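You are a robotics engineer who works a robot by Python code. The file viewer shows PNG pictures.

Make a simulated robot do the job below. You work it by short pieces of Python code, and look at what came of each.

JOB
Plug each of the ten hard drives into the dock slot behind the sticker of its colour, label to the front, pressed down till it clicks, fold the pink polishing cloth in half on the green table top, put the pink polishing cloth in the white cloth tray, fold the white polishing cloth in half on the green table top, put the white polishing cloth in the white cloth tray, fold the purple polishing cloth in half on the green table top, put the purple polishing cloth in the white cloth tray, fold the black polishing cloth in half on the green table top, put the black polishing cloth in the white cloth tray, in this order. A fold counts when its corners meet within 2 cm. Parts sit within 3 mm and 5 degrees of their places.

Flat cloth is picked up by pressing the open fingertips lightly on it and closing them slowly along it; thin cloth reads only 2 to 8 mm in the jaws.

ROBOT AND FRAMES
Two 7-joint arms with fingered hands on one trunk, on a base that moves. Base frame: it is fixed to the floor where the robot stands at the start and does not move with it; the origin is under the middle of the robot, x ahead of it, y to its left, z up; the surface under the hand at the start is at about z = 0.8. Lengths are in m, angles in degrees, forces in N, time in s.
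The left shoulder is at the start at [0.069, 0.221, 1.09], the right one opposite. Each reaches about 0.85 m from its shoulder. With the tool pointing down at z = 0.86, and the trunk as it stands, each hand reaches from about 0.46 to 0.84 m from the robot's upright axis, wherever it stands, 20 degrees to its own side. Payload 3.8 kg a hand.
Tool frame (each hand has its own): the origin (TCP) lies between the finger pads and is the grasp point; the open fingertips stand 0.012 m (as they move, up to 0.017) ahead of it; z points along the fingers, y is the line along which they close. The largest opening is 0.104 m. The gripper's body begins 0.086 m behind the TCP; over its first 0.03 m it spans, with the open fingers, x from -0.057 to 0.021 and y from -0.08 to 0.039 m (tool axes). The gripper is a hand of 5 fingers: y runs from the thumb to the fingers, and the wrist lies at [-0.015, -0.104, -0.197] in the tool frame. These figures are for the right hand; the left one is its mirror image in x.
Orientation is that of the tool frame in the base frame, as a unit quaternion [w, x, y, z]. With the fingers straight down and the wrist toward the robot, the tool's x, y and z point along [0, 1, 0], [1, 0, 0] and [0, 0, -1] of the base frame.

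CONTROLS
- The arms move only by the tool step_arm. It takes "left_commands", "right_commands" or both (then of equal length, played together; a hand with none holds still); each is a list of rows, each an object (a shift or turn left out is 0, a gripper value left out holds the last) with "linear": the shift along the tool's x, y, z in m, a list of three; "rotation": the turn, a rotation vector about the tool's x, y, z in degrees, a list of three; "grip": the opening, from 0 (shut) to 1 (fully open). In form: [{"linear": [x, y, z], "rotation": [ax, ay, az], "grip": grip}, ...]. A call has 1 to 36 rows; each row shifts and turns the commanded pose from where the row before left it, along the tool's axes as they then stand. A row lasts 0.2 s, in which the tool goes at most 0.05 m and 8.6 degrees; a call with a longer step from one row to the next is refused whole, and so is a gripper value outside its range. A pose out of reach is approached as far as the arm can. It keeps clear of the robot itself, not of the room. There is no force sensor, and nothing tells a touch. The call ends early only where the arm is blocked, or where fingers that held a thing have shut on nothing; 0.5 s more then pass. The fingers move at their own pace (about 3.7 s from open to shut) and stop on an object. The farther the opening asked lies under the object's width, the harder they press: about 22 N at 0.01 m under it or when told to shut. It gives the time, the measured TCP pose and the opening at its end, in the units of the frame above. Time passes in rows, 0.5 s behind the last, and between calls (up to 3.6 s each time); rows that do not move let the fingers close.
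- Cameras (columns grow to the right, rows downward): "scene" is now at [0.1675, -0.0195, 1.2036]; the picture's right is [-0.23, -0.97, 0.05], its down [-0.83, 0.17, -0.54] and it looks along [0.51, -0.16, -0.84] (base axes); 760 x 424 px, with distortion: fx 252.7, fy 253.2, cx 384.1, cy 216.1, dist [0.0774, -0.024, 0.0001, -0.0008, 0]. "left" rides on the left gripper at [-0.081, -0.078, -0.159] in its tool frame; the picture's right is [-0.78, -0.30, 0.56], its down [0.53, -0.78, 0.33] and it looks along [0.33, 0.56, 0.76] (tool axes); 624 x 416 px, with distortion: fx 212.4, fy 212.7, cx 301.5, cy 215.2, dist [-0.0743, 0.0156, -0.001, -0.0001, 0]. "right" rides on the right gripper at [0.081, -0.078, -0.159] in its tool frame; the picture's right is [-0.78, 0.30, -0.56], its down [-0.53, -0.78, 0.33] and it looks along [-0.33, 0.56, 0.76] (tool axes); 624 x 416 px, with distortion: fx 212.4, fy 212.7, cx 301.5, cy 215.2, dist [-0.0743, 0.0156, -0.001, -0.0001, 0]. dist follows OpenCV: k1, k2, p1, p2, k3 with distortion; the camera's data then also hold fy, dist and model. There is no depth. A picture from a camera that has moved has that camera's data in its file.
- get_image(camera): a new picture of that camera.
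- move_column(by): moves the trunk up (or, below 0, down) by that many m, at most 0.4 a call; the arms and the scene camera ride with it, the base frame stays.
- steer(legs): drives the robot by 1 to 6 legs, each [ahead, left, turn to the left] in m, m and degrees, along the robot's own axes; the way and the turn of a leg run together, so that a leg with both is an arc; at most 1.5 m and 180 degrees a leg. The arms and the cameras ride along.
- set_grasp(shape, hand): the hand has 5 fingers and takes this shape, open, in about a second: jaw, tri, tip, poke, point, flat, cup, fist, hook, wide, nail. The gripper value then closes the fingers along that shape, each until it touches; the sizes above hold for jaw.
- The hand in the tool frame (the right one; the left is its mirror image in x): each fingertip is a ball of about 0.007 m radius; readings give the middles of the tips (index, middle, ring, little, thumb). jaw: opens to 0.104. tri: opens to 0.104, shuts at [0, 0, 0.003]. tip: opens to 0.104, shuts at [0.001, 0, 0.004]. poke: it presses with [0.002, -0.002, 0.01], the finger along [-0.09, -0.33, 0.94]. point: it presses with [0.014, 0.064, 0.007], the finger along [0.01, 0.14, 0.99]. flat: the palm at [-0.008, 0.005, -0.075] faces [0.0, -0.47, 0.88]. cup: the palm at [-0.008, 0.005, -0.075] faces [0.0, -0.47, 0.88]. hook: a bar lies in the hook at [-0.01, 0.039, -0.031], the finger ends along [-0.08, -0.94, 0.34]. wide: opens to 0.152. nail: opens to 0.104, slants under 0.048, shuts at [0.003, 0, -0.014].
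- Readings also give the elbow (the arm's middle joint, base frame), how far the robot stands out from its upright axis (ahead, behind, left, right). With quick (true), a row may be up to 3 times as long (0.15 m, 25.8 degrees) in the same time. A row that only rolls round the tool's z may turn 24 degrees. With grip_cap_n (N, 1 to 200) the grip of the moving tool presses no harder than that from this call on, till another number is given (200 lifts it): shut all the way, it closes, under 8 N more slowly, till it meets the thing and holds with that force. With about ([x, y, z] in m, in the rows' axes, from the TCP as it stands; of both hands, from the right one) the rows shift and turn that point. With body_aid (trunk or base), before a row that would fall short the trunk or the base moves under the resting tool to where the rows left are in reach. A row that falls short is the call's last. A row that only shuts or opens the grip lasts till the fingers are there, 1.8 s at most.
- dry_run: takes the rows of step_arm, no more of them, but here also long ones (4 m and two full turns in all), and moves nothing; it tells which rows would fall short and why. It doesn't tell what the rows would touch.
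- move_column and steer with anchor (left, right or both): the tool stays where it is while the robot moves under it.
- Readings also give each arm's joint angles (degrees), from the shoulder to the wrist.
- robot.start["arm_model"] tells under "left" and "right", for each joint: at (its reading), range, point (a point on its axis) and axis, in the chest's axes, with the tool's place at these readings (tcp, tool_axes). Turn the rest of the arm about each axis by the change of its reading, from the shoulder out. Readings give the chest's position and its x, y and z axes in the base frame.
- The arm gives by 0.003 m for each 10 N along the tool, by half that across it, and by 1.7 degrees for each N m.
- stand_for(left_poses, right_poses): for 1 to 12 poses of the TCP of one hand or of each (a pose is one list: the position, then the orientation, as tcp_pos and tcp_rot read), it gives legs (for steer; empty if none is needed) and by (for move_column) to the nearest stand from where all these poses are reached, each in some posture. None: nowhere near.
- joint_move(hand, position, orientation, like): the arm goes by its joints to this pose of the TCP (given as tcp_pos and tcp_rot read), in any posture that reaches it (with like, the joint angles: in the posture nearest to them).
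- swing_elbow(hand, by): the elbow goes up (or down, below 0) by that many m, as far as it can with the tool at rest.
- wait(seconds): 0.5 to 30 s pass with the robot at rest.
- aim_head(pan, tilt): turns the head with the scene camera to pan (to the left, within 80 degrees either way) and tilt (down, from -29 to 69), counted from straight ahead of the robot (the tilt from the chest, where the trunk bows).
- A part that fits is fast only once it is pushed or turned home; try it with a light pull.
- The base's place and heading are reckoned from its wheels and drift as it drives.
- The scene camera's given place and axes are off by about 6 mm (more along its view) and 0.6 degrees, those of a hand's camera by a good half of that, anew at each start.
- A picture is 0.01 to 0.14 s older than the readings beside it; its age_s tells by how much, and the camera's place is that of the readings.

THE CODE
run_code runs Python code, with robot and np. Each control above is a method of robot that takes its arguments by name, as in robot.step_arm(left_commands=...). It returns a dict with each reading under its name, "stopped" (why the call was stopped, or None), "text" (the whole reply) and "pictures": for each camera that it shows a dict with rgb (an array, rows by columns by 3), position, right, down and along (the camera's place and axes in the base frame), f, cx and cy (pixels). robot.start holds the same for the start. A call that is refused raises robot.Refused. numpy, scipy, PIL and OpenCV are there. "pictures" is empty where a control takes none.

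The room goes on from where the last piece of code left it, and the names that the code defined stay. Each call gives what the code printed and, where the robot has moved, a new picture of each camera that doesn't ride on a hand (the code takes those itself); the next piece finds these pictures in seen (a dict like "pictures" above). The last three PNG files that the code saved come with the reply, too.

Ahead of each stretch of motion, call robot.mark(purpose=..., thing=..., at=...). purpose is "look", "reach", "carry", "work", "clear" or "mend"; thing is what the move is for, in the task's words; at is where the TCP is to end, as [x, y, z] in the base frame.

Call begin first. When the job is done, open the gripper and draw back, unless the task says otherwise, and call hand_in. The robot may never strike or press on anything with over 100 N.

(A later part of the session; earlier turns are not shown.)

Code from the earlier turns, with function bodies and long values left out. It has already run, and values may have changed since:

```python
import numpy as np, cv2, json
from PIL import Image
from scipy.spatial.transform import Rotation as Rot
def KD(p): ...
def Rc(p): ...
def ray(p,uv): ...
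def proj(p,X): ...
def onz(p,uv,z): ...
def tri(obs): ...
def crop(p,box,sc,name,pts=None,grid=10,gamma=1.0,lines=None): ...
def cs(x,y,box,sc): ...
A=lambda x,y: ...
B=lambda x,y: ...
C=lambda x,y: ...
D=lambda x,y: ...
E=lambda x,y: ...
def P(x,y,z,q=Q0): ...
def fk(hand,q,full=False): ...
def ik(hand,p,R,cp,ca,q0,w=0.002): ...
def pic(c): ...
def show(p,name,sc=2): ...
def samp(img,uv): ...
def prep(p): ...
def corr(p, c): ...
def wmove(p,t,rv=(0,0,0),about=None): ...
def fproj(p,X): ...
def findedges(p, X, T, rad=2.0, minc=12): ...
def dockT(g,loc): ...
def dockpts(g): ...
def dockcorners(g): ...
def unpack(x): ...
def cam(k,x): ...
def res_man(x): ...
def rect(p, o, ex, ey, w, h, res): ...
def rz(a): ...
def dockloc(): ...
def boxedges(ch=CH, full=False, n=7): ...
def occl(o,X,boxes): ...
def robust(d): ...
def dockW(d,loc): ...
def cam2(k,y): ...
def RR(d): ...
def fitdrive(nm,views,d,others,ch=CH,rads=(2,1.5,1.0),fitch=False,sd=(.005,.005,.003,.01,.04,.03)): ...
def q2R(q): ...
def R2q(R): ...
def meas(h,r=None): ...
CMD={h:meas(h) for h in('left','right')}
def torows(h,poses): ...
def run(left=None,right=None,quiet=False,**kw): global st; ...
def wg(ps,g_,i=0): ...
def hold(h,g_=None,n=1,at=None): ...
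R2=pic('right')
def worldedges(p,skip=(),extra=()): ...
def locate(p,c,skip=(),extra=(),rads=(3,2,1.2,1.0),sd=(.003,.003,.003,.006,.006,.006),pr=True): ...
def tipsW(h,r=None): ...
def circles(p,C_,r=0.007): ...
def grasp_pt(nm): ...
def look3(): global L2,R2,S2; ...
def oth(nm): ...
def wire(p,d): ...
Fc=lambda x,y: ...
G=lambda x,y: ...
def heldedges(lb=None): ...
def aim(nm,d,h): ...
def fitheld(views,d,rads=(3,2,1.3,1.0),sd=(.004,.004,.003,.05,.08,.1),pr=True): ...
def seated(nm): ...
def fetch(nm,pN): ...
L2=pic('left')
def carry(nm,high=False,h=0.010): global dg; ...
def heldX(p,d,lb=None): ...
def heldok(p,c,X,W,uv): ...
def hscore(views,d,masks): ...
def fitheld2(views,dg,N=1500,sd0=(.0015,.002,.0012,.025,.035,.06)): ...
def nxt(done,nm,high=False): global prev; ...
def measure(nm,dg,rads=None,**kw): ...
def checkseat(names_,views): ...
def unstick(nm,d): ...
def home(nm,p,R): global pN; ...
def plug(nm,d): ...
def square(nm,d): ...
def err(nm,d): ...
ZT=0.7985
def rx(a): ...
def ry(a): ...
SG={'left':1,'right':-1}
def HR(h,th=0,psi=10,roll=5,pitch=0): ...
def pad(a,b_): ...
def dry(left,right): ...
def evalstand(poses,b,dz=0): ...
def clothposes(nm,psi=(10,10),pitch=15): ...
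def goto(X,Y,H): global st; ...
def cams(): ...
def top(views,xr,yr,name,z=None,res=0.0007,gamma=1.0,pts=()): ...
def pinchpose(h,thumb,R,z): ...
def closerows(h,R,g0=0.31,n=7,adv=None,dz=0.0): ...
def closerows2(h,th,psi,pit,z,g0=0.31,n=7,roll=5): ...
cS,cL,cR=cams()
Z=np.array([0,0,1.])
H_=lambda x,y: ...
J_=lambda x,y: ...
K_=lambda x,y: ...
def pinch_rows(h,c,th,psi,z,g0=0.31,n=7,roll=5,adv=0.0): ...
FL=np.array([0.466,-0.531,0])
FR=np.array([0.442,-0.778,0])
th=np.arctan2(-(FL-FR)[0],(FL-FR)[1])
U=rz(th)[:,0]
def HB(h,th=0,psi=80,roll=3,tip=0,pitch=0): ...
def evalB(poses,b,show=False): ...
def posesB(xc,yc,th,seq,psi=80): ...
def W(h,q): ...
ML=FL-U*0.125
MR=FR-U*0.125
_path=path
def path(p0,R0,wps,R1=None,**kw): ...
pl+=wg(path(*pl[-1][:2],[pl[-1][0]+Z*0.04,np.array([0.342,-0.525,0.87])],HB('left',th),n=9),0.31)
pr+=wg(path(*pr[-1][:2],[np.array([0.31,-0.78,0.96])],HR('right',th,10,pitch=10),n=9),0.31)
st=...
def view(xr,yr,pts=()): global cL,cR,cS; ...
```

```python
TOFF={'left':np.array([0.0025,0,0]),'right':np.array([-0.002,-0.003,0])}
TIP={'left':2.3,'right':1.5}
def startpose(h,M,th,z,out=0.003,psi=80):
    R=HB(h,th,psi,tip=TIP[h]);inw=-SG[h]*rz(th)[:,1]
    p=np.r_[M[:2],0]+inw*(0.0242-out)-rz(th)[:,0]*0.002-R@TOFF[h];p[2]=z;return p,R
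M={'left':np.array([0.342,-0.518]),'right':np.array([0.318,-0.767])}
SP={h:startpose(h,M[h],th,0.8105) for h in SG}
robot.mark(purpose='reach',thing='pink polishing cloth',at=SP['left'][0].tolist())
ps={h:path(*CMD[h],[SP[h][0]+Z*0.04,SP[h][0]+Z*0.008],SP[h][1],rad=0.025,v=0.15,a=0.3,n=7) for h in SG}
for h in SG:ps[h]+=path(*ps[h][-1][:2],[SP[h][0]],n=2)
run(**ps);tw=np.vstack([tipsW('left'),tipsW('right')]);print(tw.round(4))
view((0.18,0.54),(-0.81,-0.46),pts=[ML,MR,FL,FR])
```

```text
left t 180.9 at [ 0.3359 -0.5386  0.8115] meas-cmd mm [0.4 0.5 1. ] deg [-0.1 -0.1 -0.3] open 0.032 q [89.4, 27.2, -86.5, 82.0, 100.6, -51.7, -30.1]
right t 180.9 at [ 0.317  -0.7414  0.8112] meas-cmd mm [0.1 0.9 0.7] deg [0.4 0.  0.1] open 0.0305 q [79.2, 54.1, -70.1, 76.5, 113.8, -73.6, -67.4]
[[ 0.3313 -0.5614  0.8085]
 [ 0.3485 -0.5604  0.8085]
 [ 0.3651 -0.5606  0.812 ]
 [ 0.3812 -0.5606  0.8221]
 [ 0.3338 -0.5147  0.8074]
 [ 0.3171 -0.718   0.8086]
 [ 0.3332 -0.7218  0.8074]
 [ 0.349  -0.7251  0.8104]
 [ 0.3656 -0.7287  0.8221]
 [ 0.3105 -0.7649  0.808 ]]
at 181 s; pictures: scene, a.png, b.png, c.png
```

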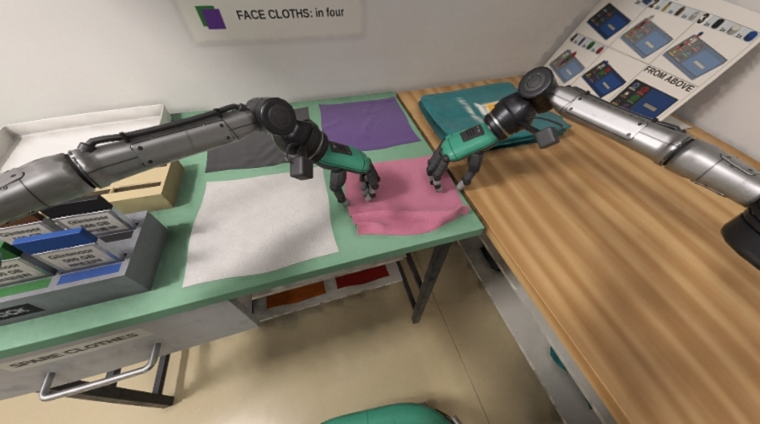

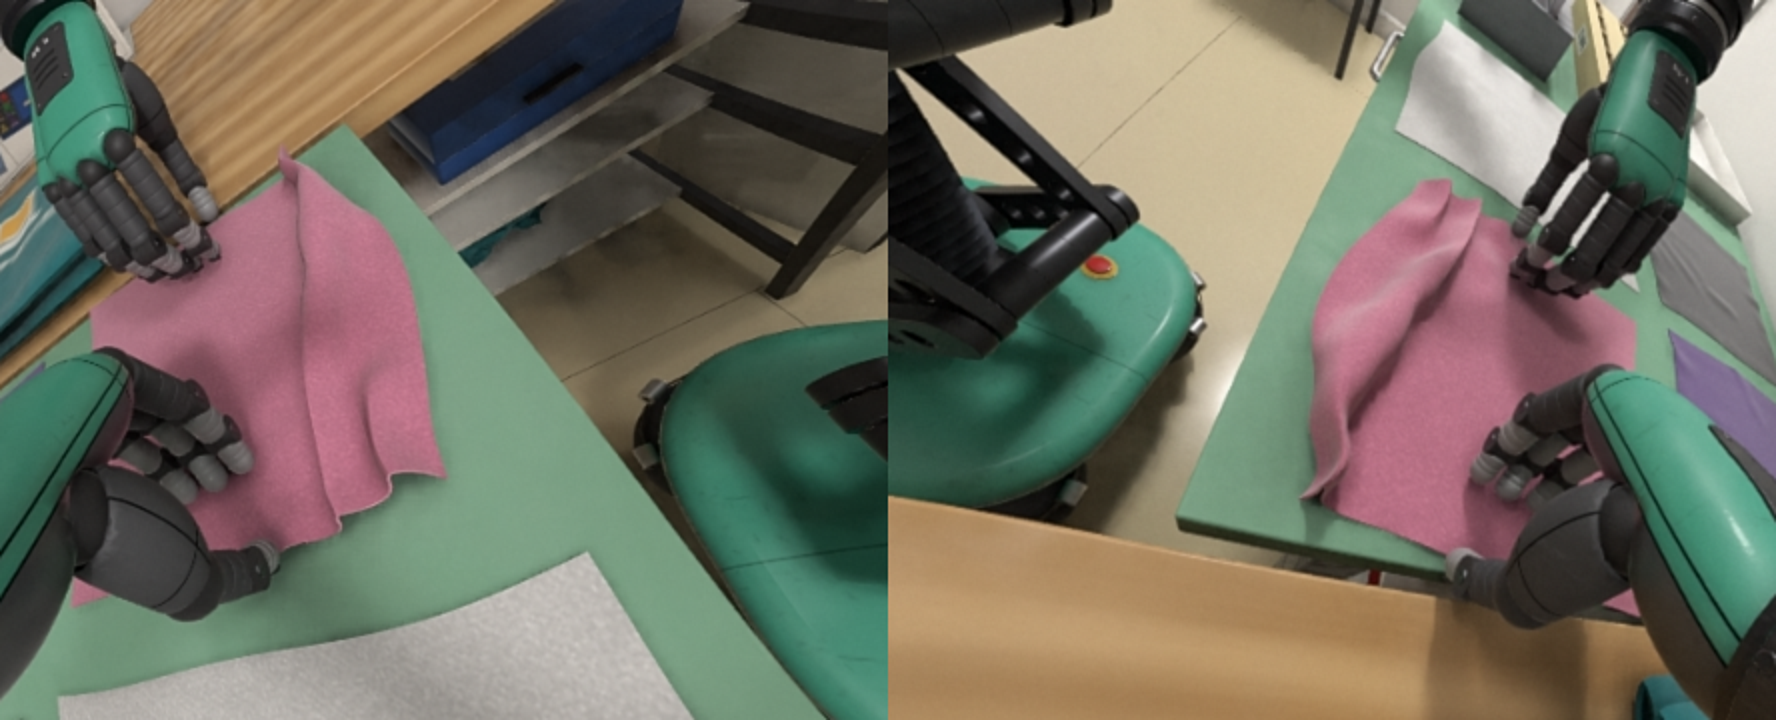

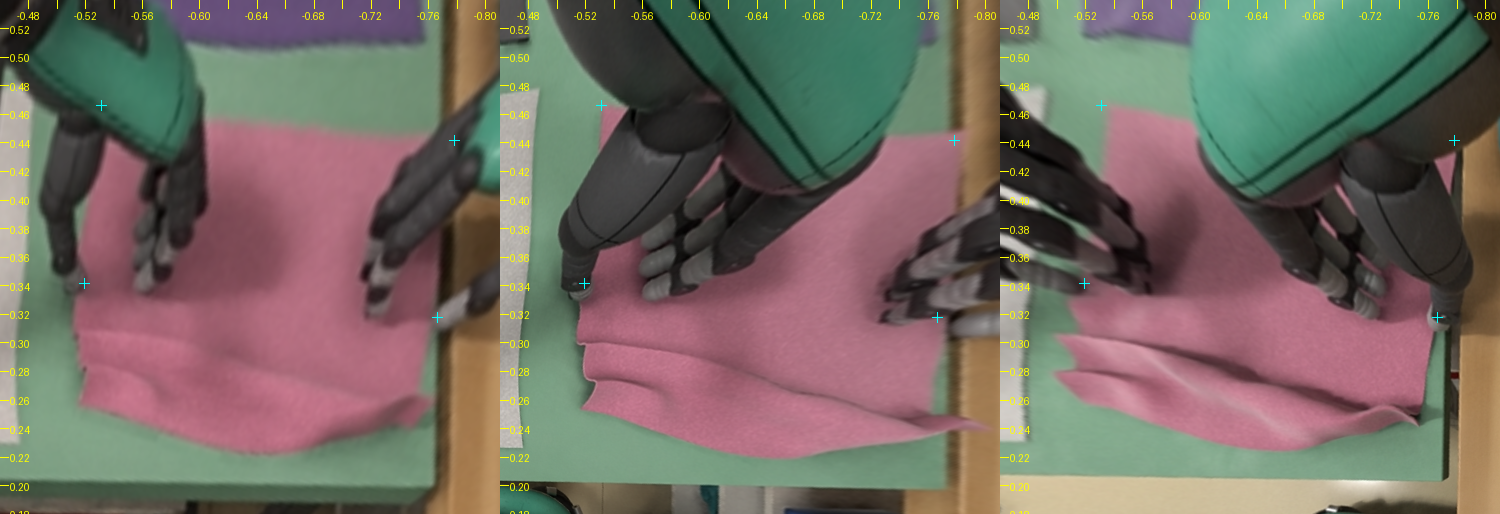

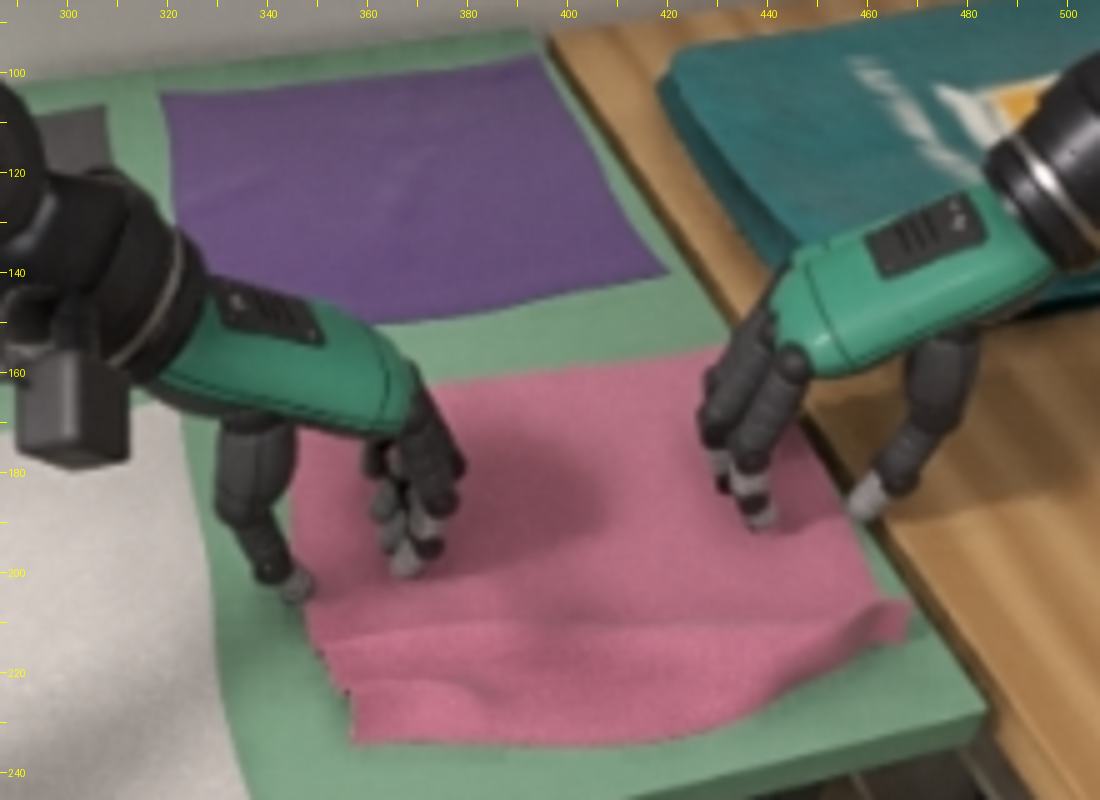

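```python
_run=run
def run(left=None,right=None,**kw):
    r=_run(left,right,**kw)
    if r['stopped']:
        for h in SG:
            if 'now the measured' in r['stopped'] and (h+' hand' in r['stopped'] or 'hand' not in r['stopped']):CMD[h]=meas(h)
    return r
def sidepinch(h,p,th,psi=80,g0=0.31,n=7,dz=-0.0005,adv=None):
    yv=HB(h,th,psi,0)[:,1];adv=g0*0.104/2 if adv is None else adv;out=[]
    for i in range(n):
        f=(i+1)/n;sep=0.015+g0*0.104*(1-f)
        out.append((p+yv*adv*f+Z*dz,HB(h,th,psi,tip=min(6,TIP[h]*0.047/sep)),g0*(1-f)))
    return out+hold(h,0.0,2,at=out[-1][:2])
ps={h:[(SP[h][0]+U*0.004,SP[h][1])]+sidepinch(h,SP[h][0]+U*0.004,th) for h in SG}
run(**ps);print(st['left_fingertips'],st['right_fingertips'])
view((0.18,0.54),(-0.81,-0.46),pts=[ML,MR,FL,FR])
```

```text
left t 183.4 at [ 0.3409 -0.5557  0.811 ] meas-cmd mm [ 0.2 -0.1  1. ] deg [-0.1  0.1 -0.3] open 0.0052 q [87.3, 25.5, -84.6, 79.5, 101.7, -49.5, -32.9]
right t 183.4 at [ 0.325  -0.7263  0.8114] meas-cmd mm [-0.2  0.8  1.4] deg [0.3 0.1 0.1] open 0.0 q [78.0, 52.4, -68.8, 75.2, 115.5, -72.6, -68.4]
[[-0.0063, 0.0114, 0.004], [0.011, 0.0073, 0.0019], [0.0272, 0.0058, 0.0014], [0.0431, 0.0075, -0.0126], [-0.0024, 0.001, -0.0013]] [[0.0072, 0.0034, 0.0039], [-0.011, 0.0023, 0.0045], [-0.0269, 0.0003, 0.0005], [-0.0433, 0.0017, -0.012], [0.0001, -0.0058, 0.0038]]
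at 184 s; pictures: scene, a.png, b.png, c.png
```

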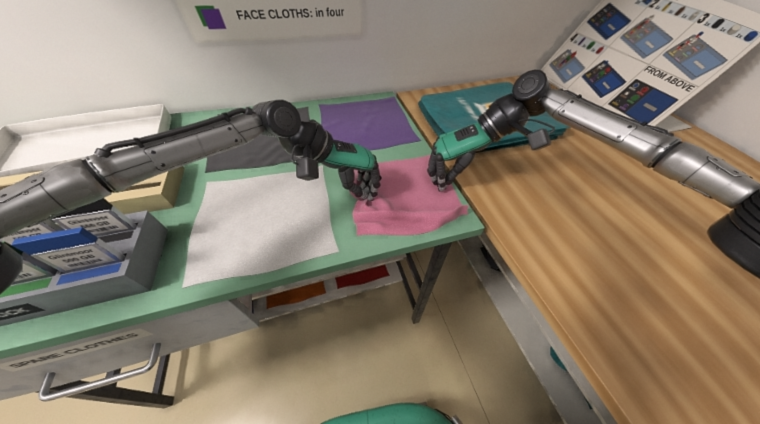

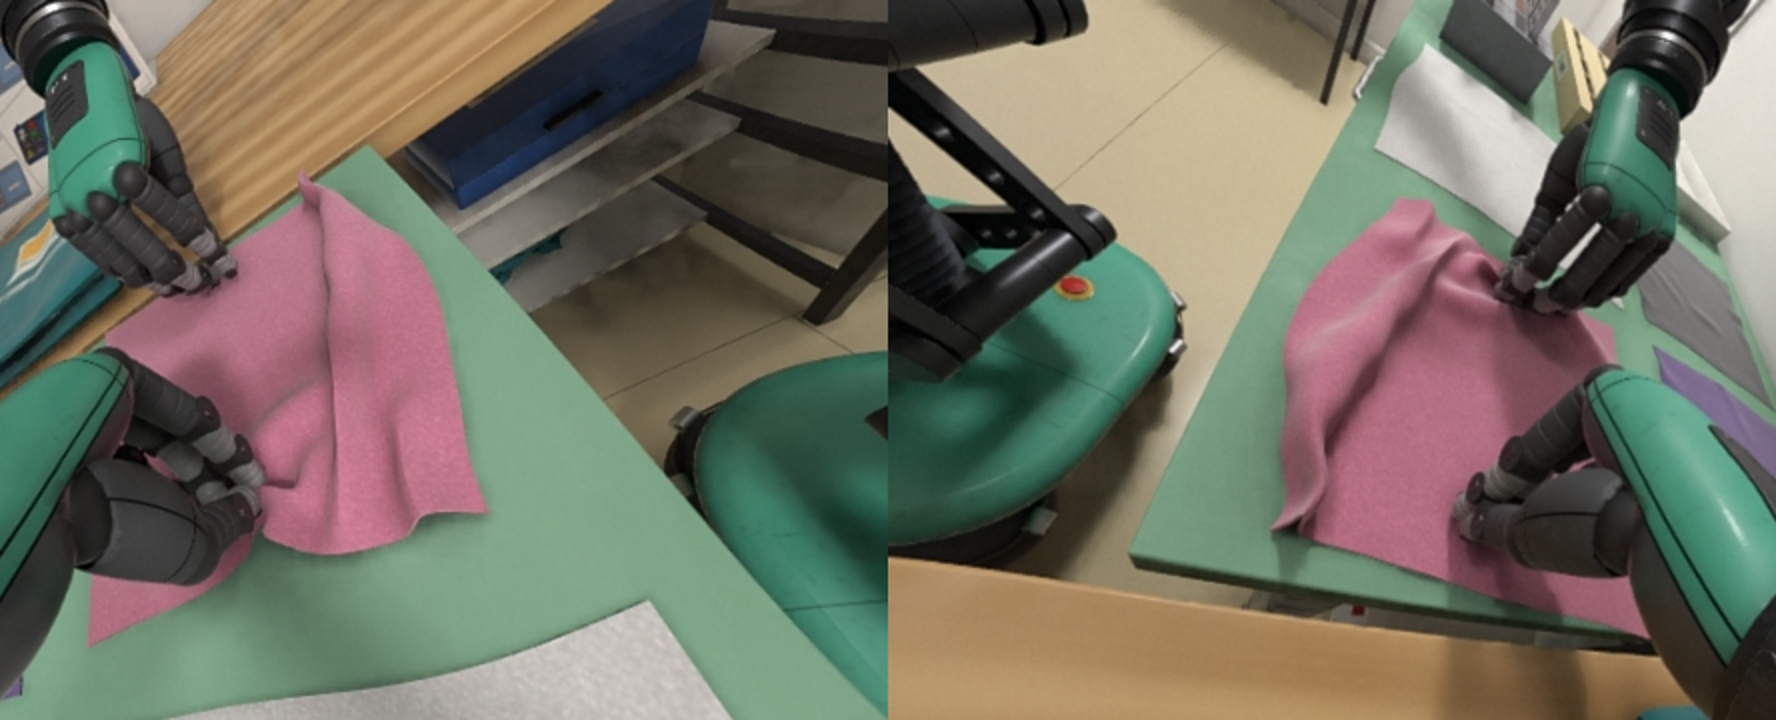

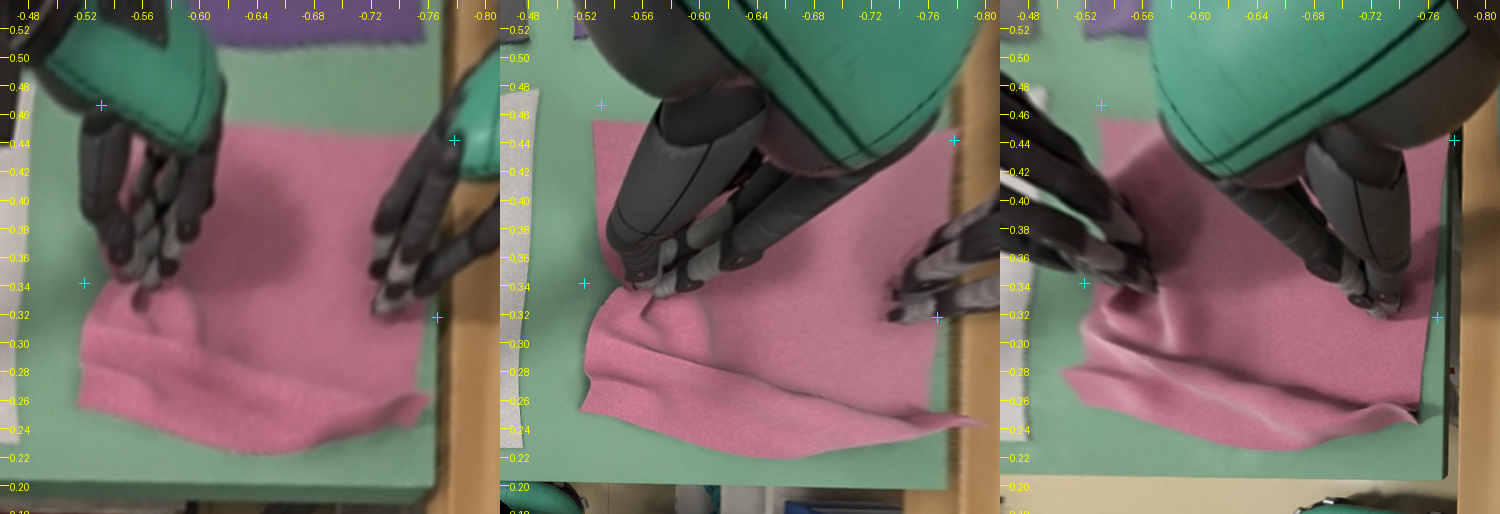

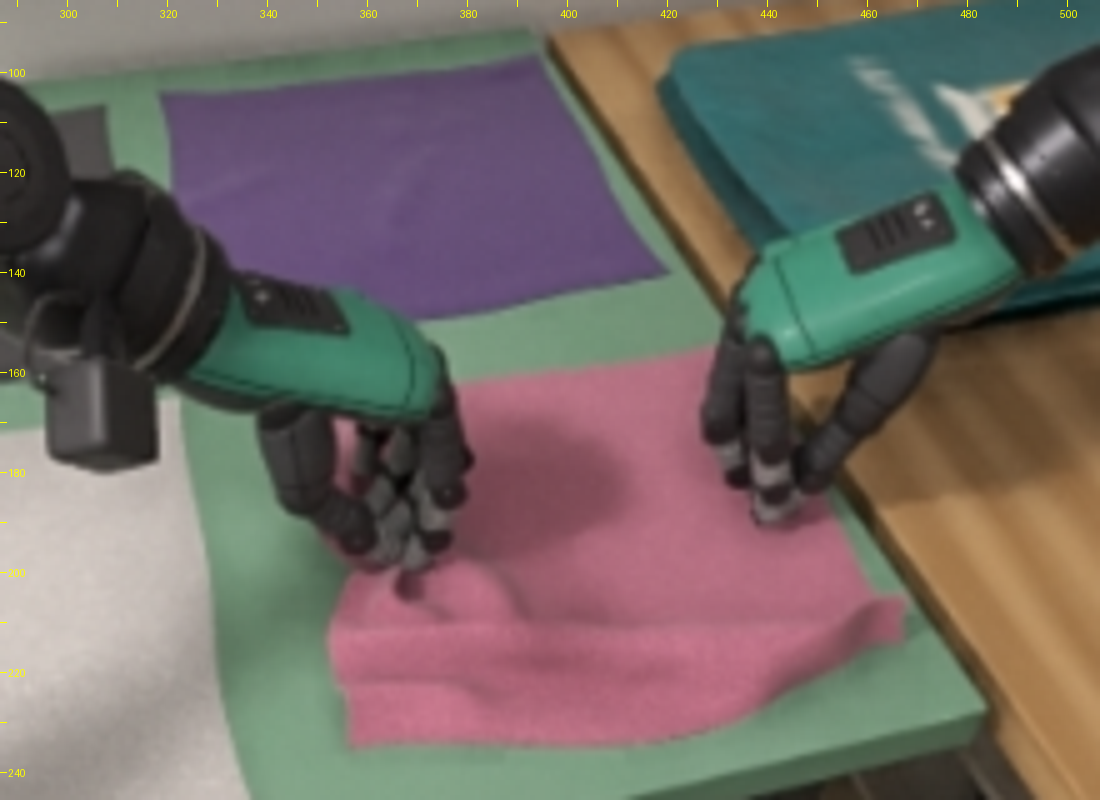

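```python
TIP['right']=3.6
def sidepinch(h,p,th,psi=80,g0=0.31,n=7,dz=-0.0003,adv=None):
    yv=HB(h,th,psi,0)[:,1];adv=g0*0.104/2 if adv is None else adv;out=[]
    for i in range(n):
        f=(i+1)/n;sep=0.015+g0*0.104*(1-f)
        out.append((p+yv*adv*f+Z*dz,HB(h,th,psi,tip=min(7.5,TIP[h]*0.047/sep)),g0*(1-f)))
    return out+hold(h,0.0,2,at=out[-1][:2])
h='right';sp,R=startpose(h,np.array([0.323,-0.7635]),th,0.8103,out=0.002)
robot.mark(purpose='mend',thing='pink polishing cloth',at=sp.tolist())
p,R0_=CMD[h]
ps=[(p+Z*0.009,R0_)]+wg(path(p+Z*0.009,R0_,[sp+Z*0.008],R,n=6),0.31)
ps+=path(*ps[-1][:2],[sp],n=2)
run(right=ps);print(tipsW('right').round(4))
```

```text
right t 185.9 at [ 0.322  -0.7376  0.811 ] meas-cmd mm [-0.   0.2  0.7] deg [0.4 0.1 0.1] open 0.0302 q [77.8, 53.1, -68.3, 74.9, 114.8, -73.7, -68.8]
[[ 0.3221 -0.7132  0.8094]
 [ 0.3386 -0.7179  0.8084]
 [ 0.3545 -0.7227  0.8102]
 [ 0.3706 -0.7246  0.8234]
 [ 0.3155 -0.7601  0.806 ]]
at 186 s; pictures: scene
```

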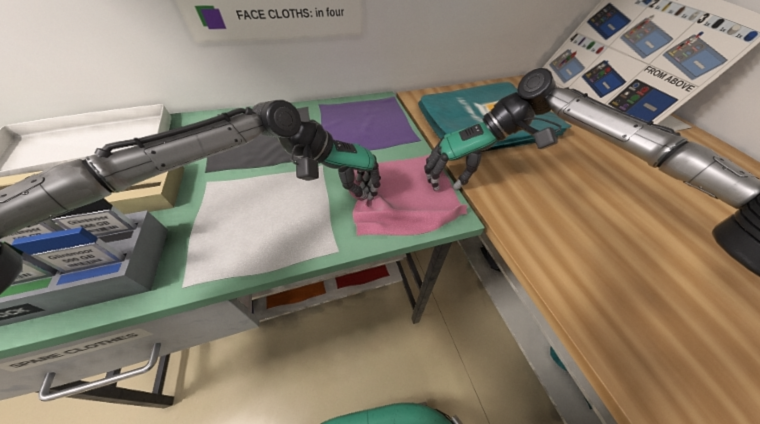

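```python
TIP['right']=2.9
sp2=sp.copy();sp2[2]=0.8096
ps=[(sp2,HB('right',th,tip=2.9))]+sidepinch('right',sp2,th,dz=0)
run(right=ps);print(st['right_fingertips'],st['left_opening'])
view((0.18,0.54),(-0.81,-0.46),pts=[ML,MR,FL,FR])
```

```text
right t 188.4 at [ 0.3256 -0.722   0.8117] meas-cmd mm [-0.8  0.3  2.1] deg [0.4 0.1 0. ] open 0.0 q [75.9, 52.3, -66.6, 74.8, 117.3, -72.2, -70.1]
[[0.0068, 0.0042, 0.0043], [-0.0114, 0.002, 0.0036], [-0.0281, 0.0001, -0.0004], [-0.0418, 0.0009, -0.0119], [-0.0011, -0.0045, 0.0042]] 0.0027
at 189 s; pictures: scene, a.png, b.png, c.png
```

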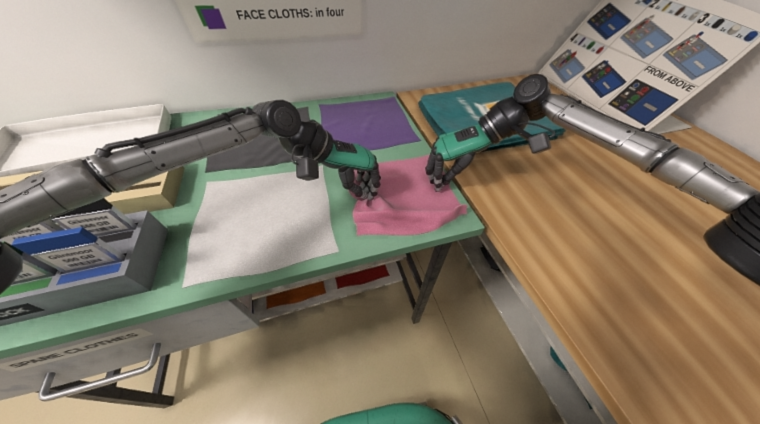

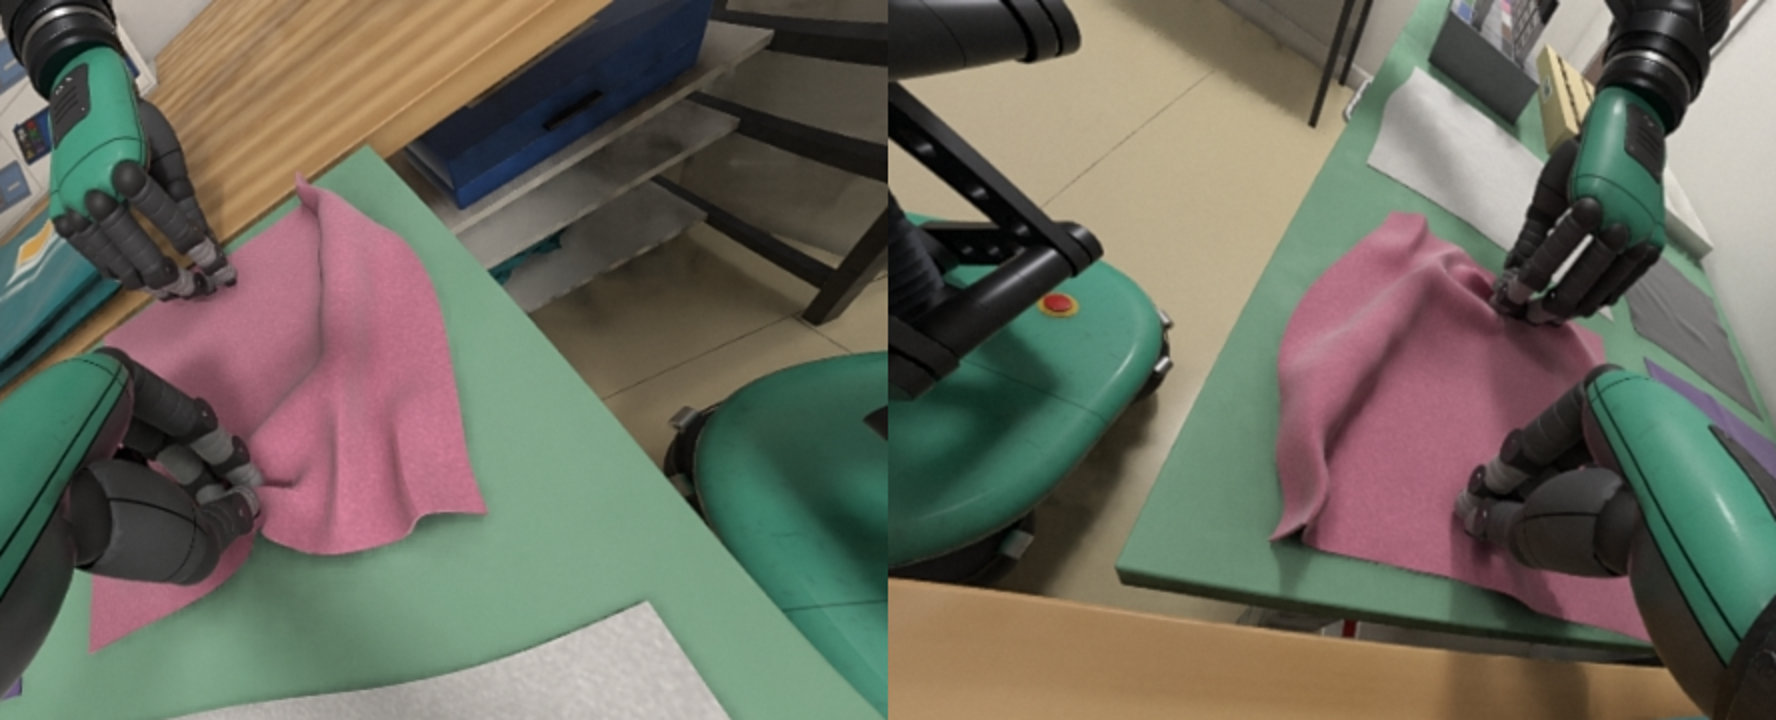

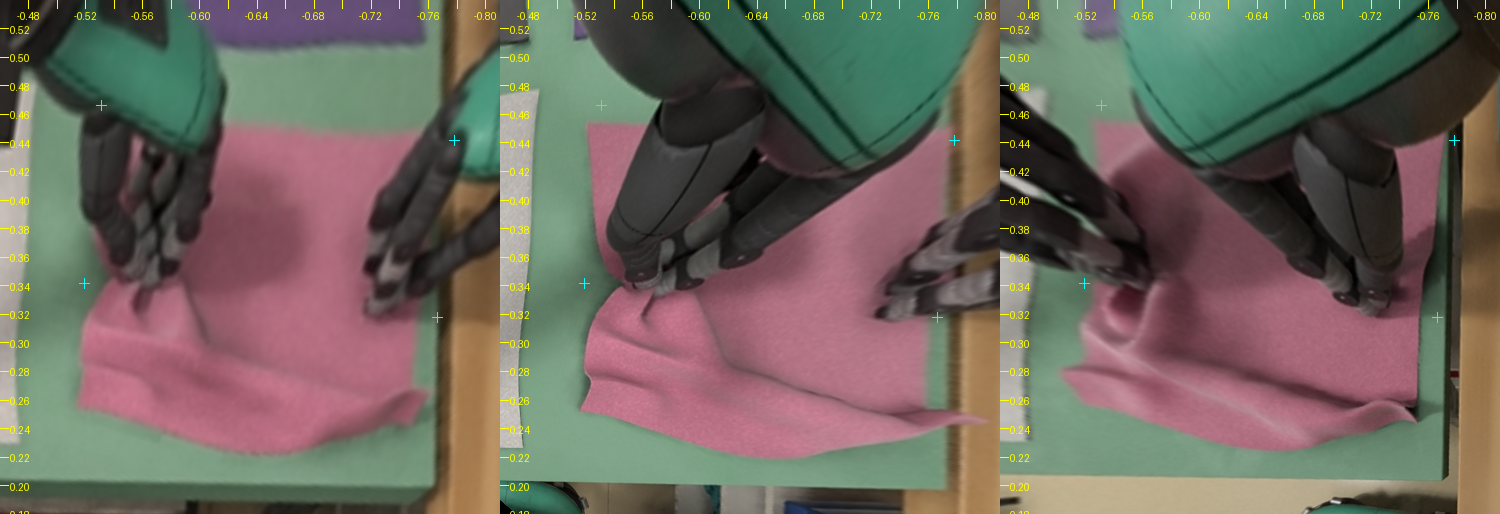

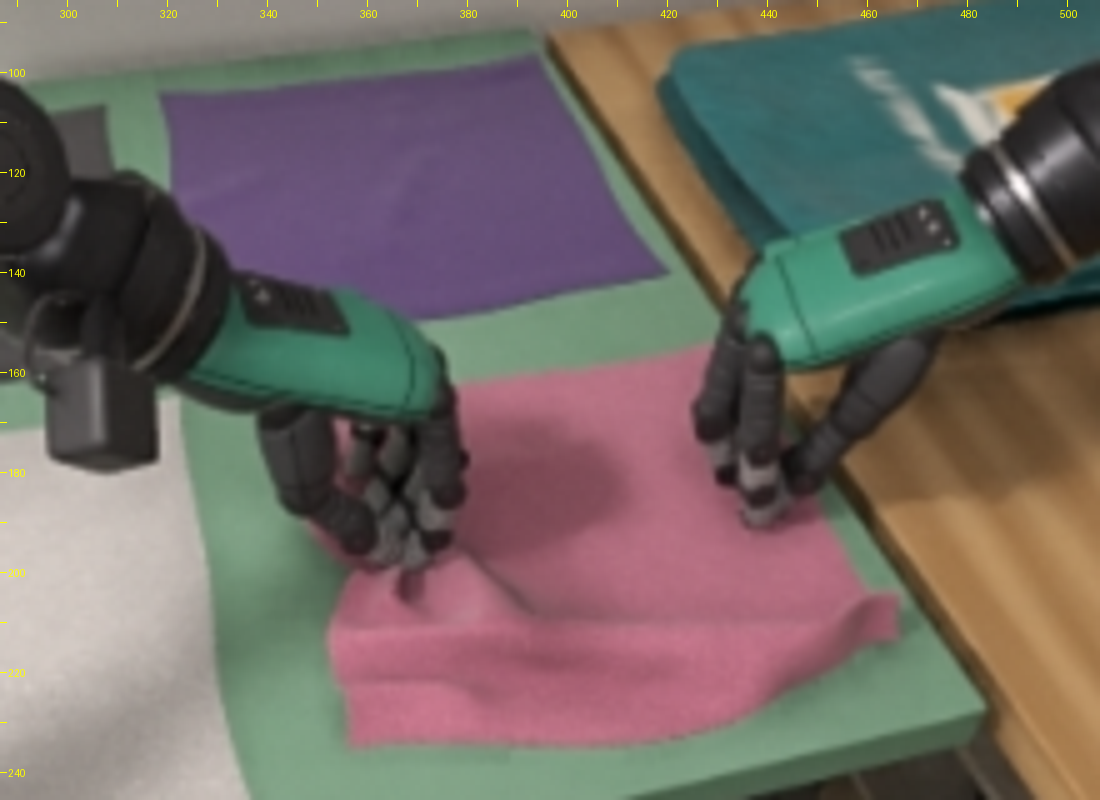

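```python
def startpose(h,M,th,z,out=0.003,psi=80,g0=0.31,tip=None):
    R=HB(h,th,psi,tip=TIP[h] if tip is None else tip);inw=-SG[h]*rz(th)[:,1]
    p=np.r_[M[:2],0]+inw*(g0*0.052+0.008-out)-R@TOFF[h];p[2]=z;return p,R
h='right';sp,R=startpose(h,np.array([0.3245,-0.7555]),th,0.8098,out=-0.004,g0=0.58,tip=1.2)
robot.mark(purpose='mend',thing='pink polishing cloth',at=sp.tolist())
p,R0_=CMD[h]
ps=[(p+Z*0.010,R0_)]+wg(path(p+Z*0.010,R0_,[sp+Z*0.009],R,n=4),0.58)
ps+=hold(h,0.58,1,at=ps[-1][:2])
ps+=path(*ps[-1][:2],[sp],n=3)
run(right=ps);print(tipsW('right').round(4),st['right_fingertips'])
look3();cS,cL,cR=cams();crop(cS,(410,140,490,220),10,'a.png',gamma=0.8);crop(cR,(230,170,380,330),6,'b.png',gamma=0.8)
```

```text
right t 190.8 at [ 0.3277 -0.7093  0.8106] meas-cmd mm [0.2 0.8 0.8] deg [ 0.6 -0.1  0.1] open 0.0603 q [79.9, 50.8, -71.2, 77.3, 112.1, -71.5, -63.9]
[[ 0.3318 -0.6716  0.808 ]
 [ 0.3482 -0.6763  0.8076]
 [ 0.3644 -0.6804  0.81  ]
 [ 0.3801 -0.6826  0.822 ]
 [ 0.3181 -0.7466  0.8069]] [[0.0059, 0.0373, 0.0041], [-0.0112, 0.0372, 0.0036], [-0.0277, 0.0376, 0.0003], [-0.0428, 0.04, -0.0124], [-0.0008, -0.0386, 0.0025]]
at 191 s; pictures: scene, a.png, b.png
```

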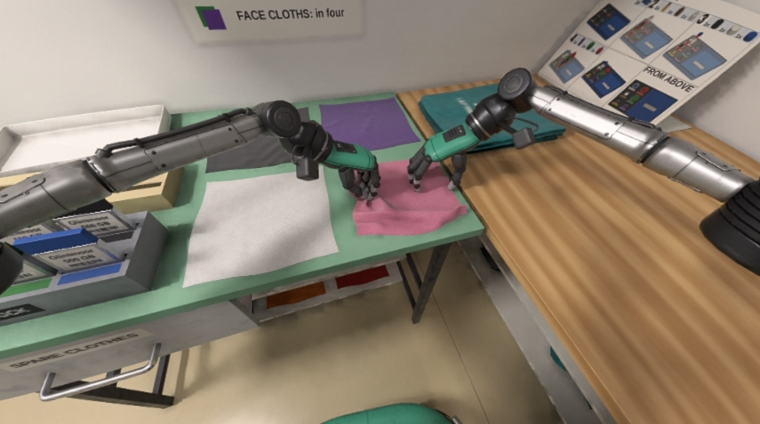

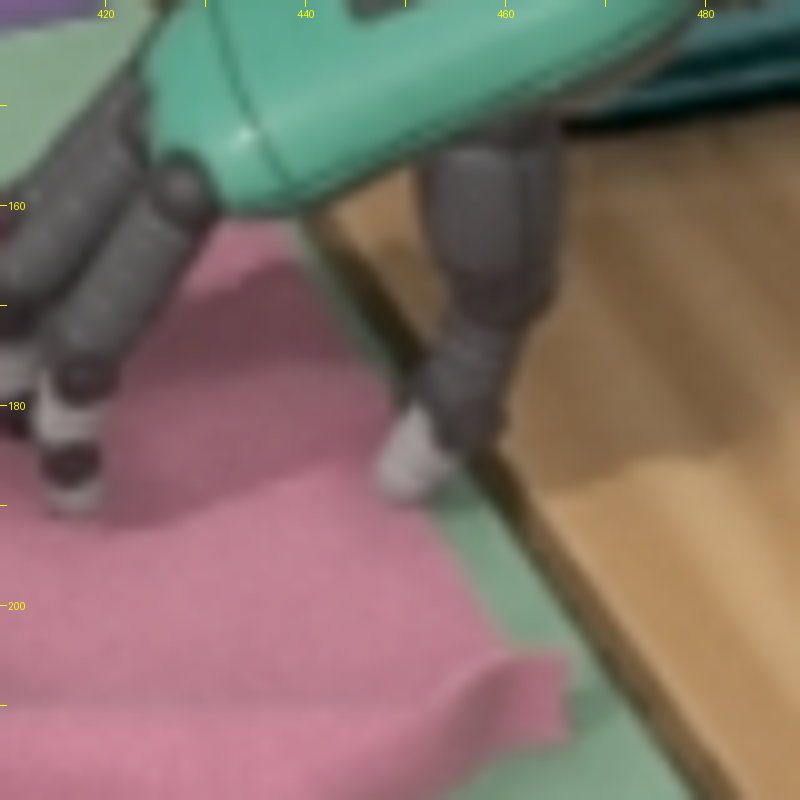

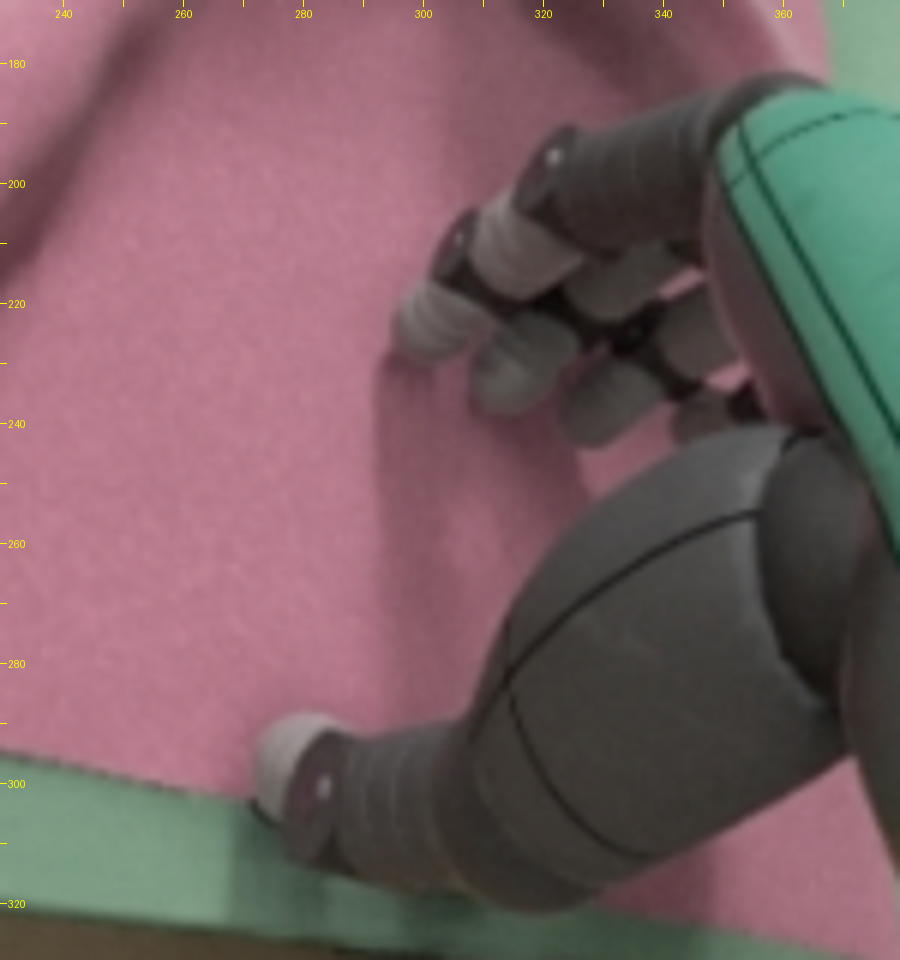

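```python
def closing(h,p,th,ga,gb,adv,tipa,tipb,step=0.034,psi=80):
    n=int(np.ceil(abs(ga-gb)/step));yv=HB(h,th,psi,0)[:,1]
    return [(p+yv*adv*(i+1)/n,HB(h,th,psi,tip=tipa+(tipb-tipa)*(i+1)/n),ga+(gb-ga)*(i+1)/n) for i in range(n)]
sp[2]=0.8093
run(right=closing('right',sp,th,0.58,0.29,0.007,1.2,2.0));print(tipsW('right').round(4),st['right_fingertips'])
look3();cS,cL,cR=cams();crop(cS,(400,140,490,230),10,'a.png',gamma=0.8);crop(cR,(230,170,380,330),6,'b.png',gamma=0.8)
```

```text
right t 193.1 at [ 0.3294 -0.7022  0.8102] meas-cmd mm [0.1 1.2 0.9] deg [ 0.2 -0.1  0.1] open 0.0311 q [79.7, 50.1, -71.0, 77.4, 111.9, -71.0, -63.3]
[[ 0.329  -0.6816  0.8076]
 [ 0.3465 -0.6834  0.8079]
 [ 0.3611 -0.6915  0.8091]
 [ 0.3773 -0.6928  0.8209]
 [ 0.3237 -0.7217  0.8078]] [[0.0057, 0.0196, 0.0037], [-0.0116, 0.0226, 0.0026], [-0.0278, 0.0187, 0.0004], [-0.0431, 0.0223, -0.0121], [0.0002, -0.0204, 0.0016]]
at 193 s; pictures: scene, a.png, b.png
```

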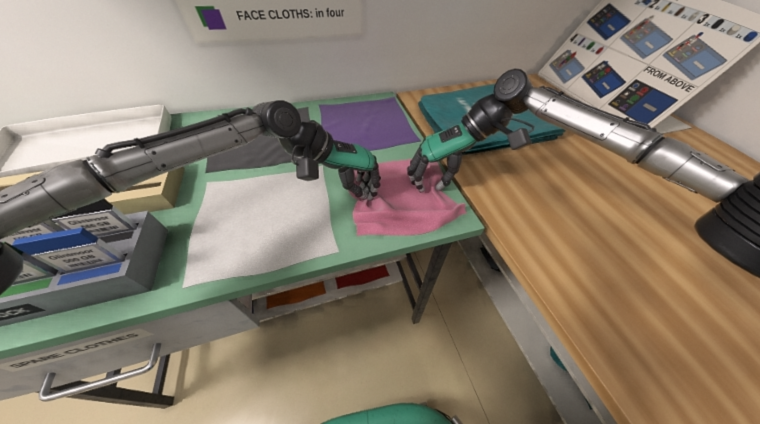

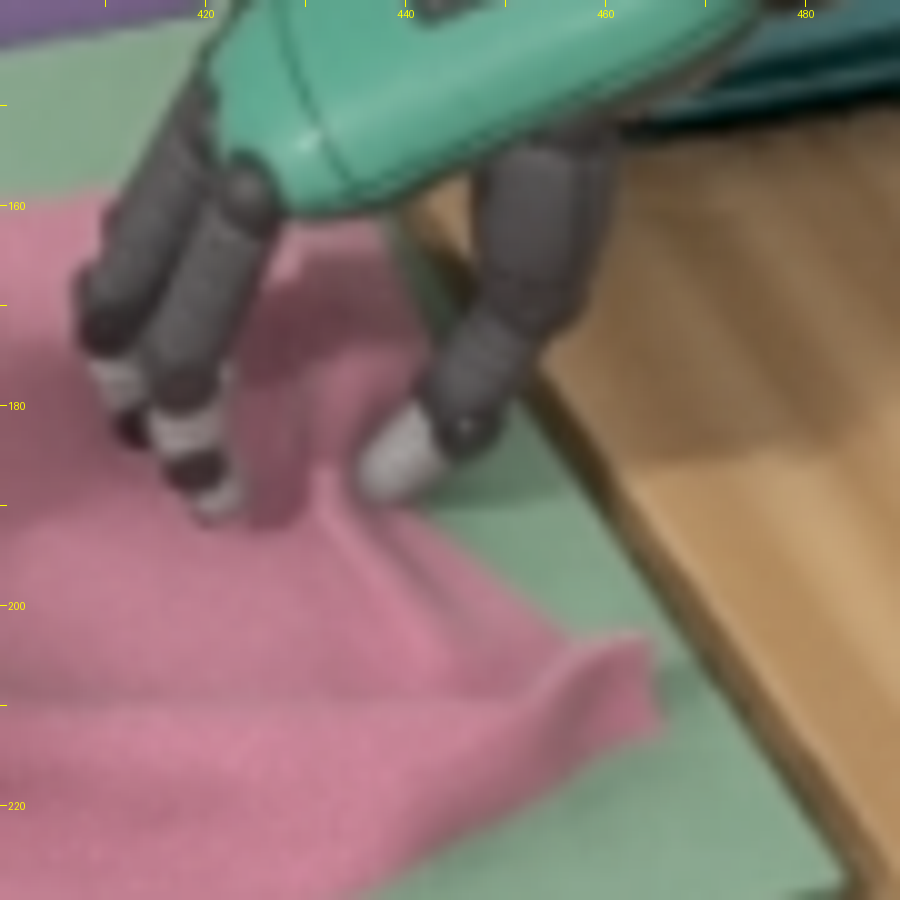

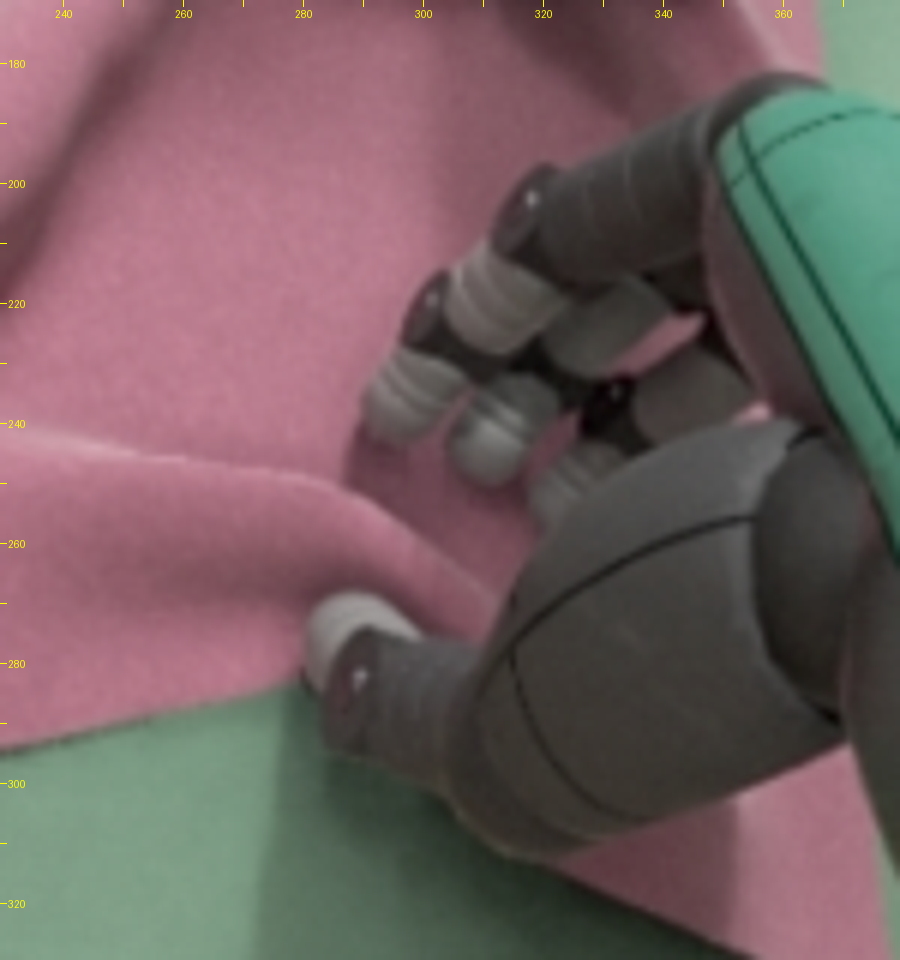

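```python
ps=closing('right',CMD['right'][0],th,0.29,0.0,0.0,2.0,4.0,step=0.042);ps+=hold('right',0.0,2,at=ps[-1][:2])
run(right=ps);print(st['right_fingertips'],st['left_opening'])
view((0.18,0.54),(-0.81,-0.46),pts=[ML,MR,FL,FR])
```

```text
right t 195.4 at [ 0.3287 -0.7024  0.811 ] meas-cmd mm [-0.6  1.   1.7] deg [ 0.2 -0.2 -0.1] open 0.0 q [78.5, 50.8, -69.9, 77.3, 113.7, -70.4, -64.9]
[[0.0052, 0.0016, 0.0044], [-0.0102, 0.001, 0.0032], [-0.0276, -0.0011, 0.0019], [-0.0433, 0.0022, -0.0119], [0.0002, -0.0125, 0.0034]] 0.0027
at 196 s; pictures: scene, a.png, b.png, c.png
```

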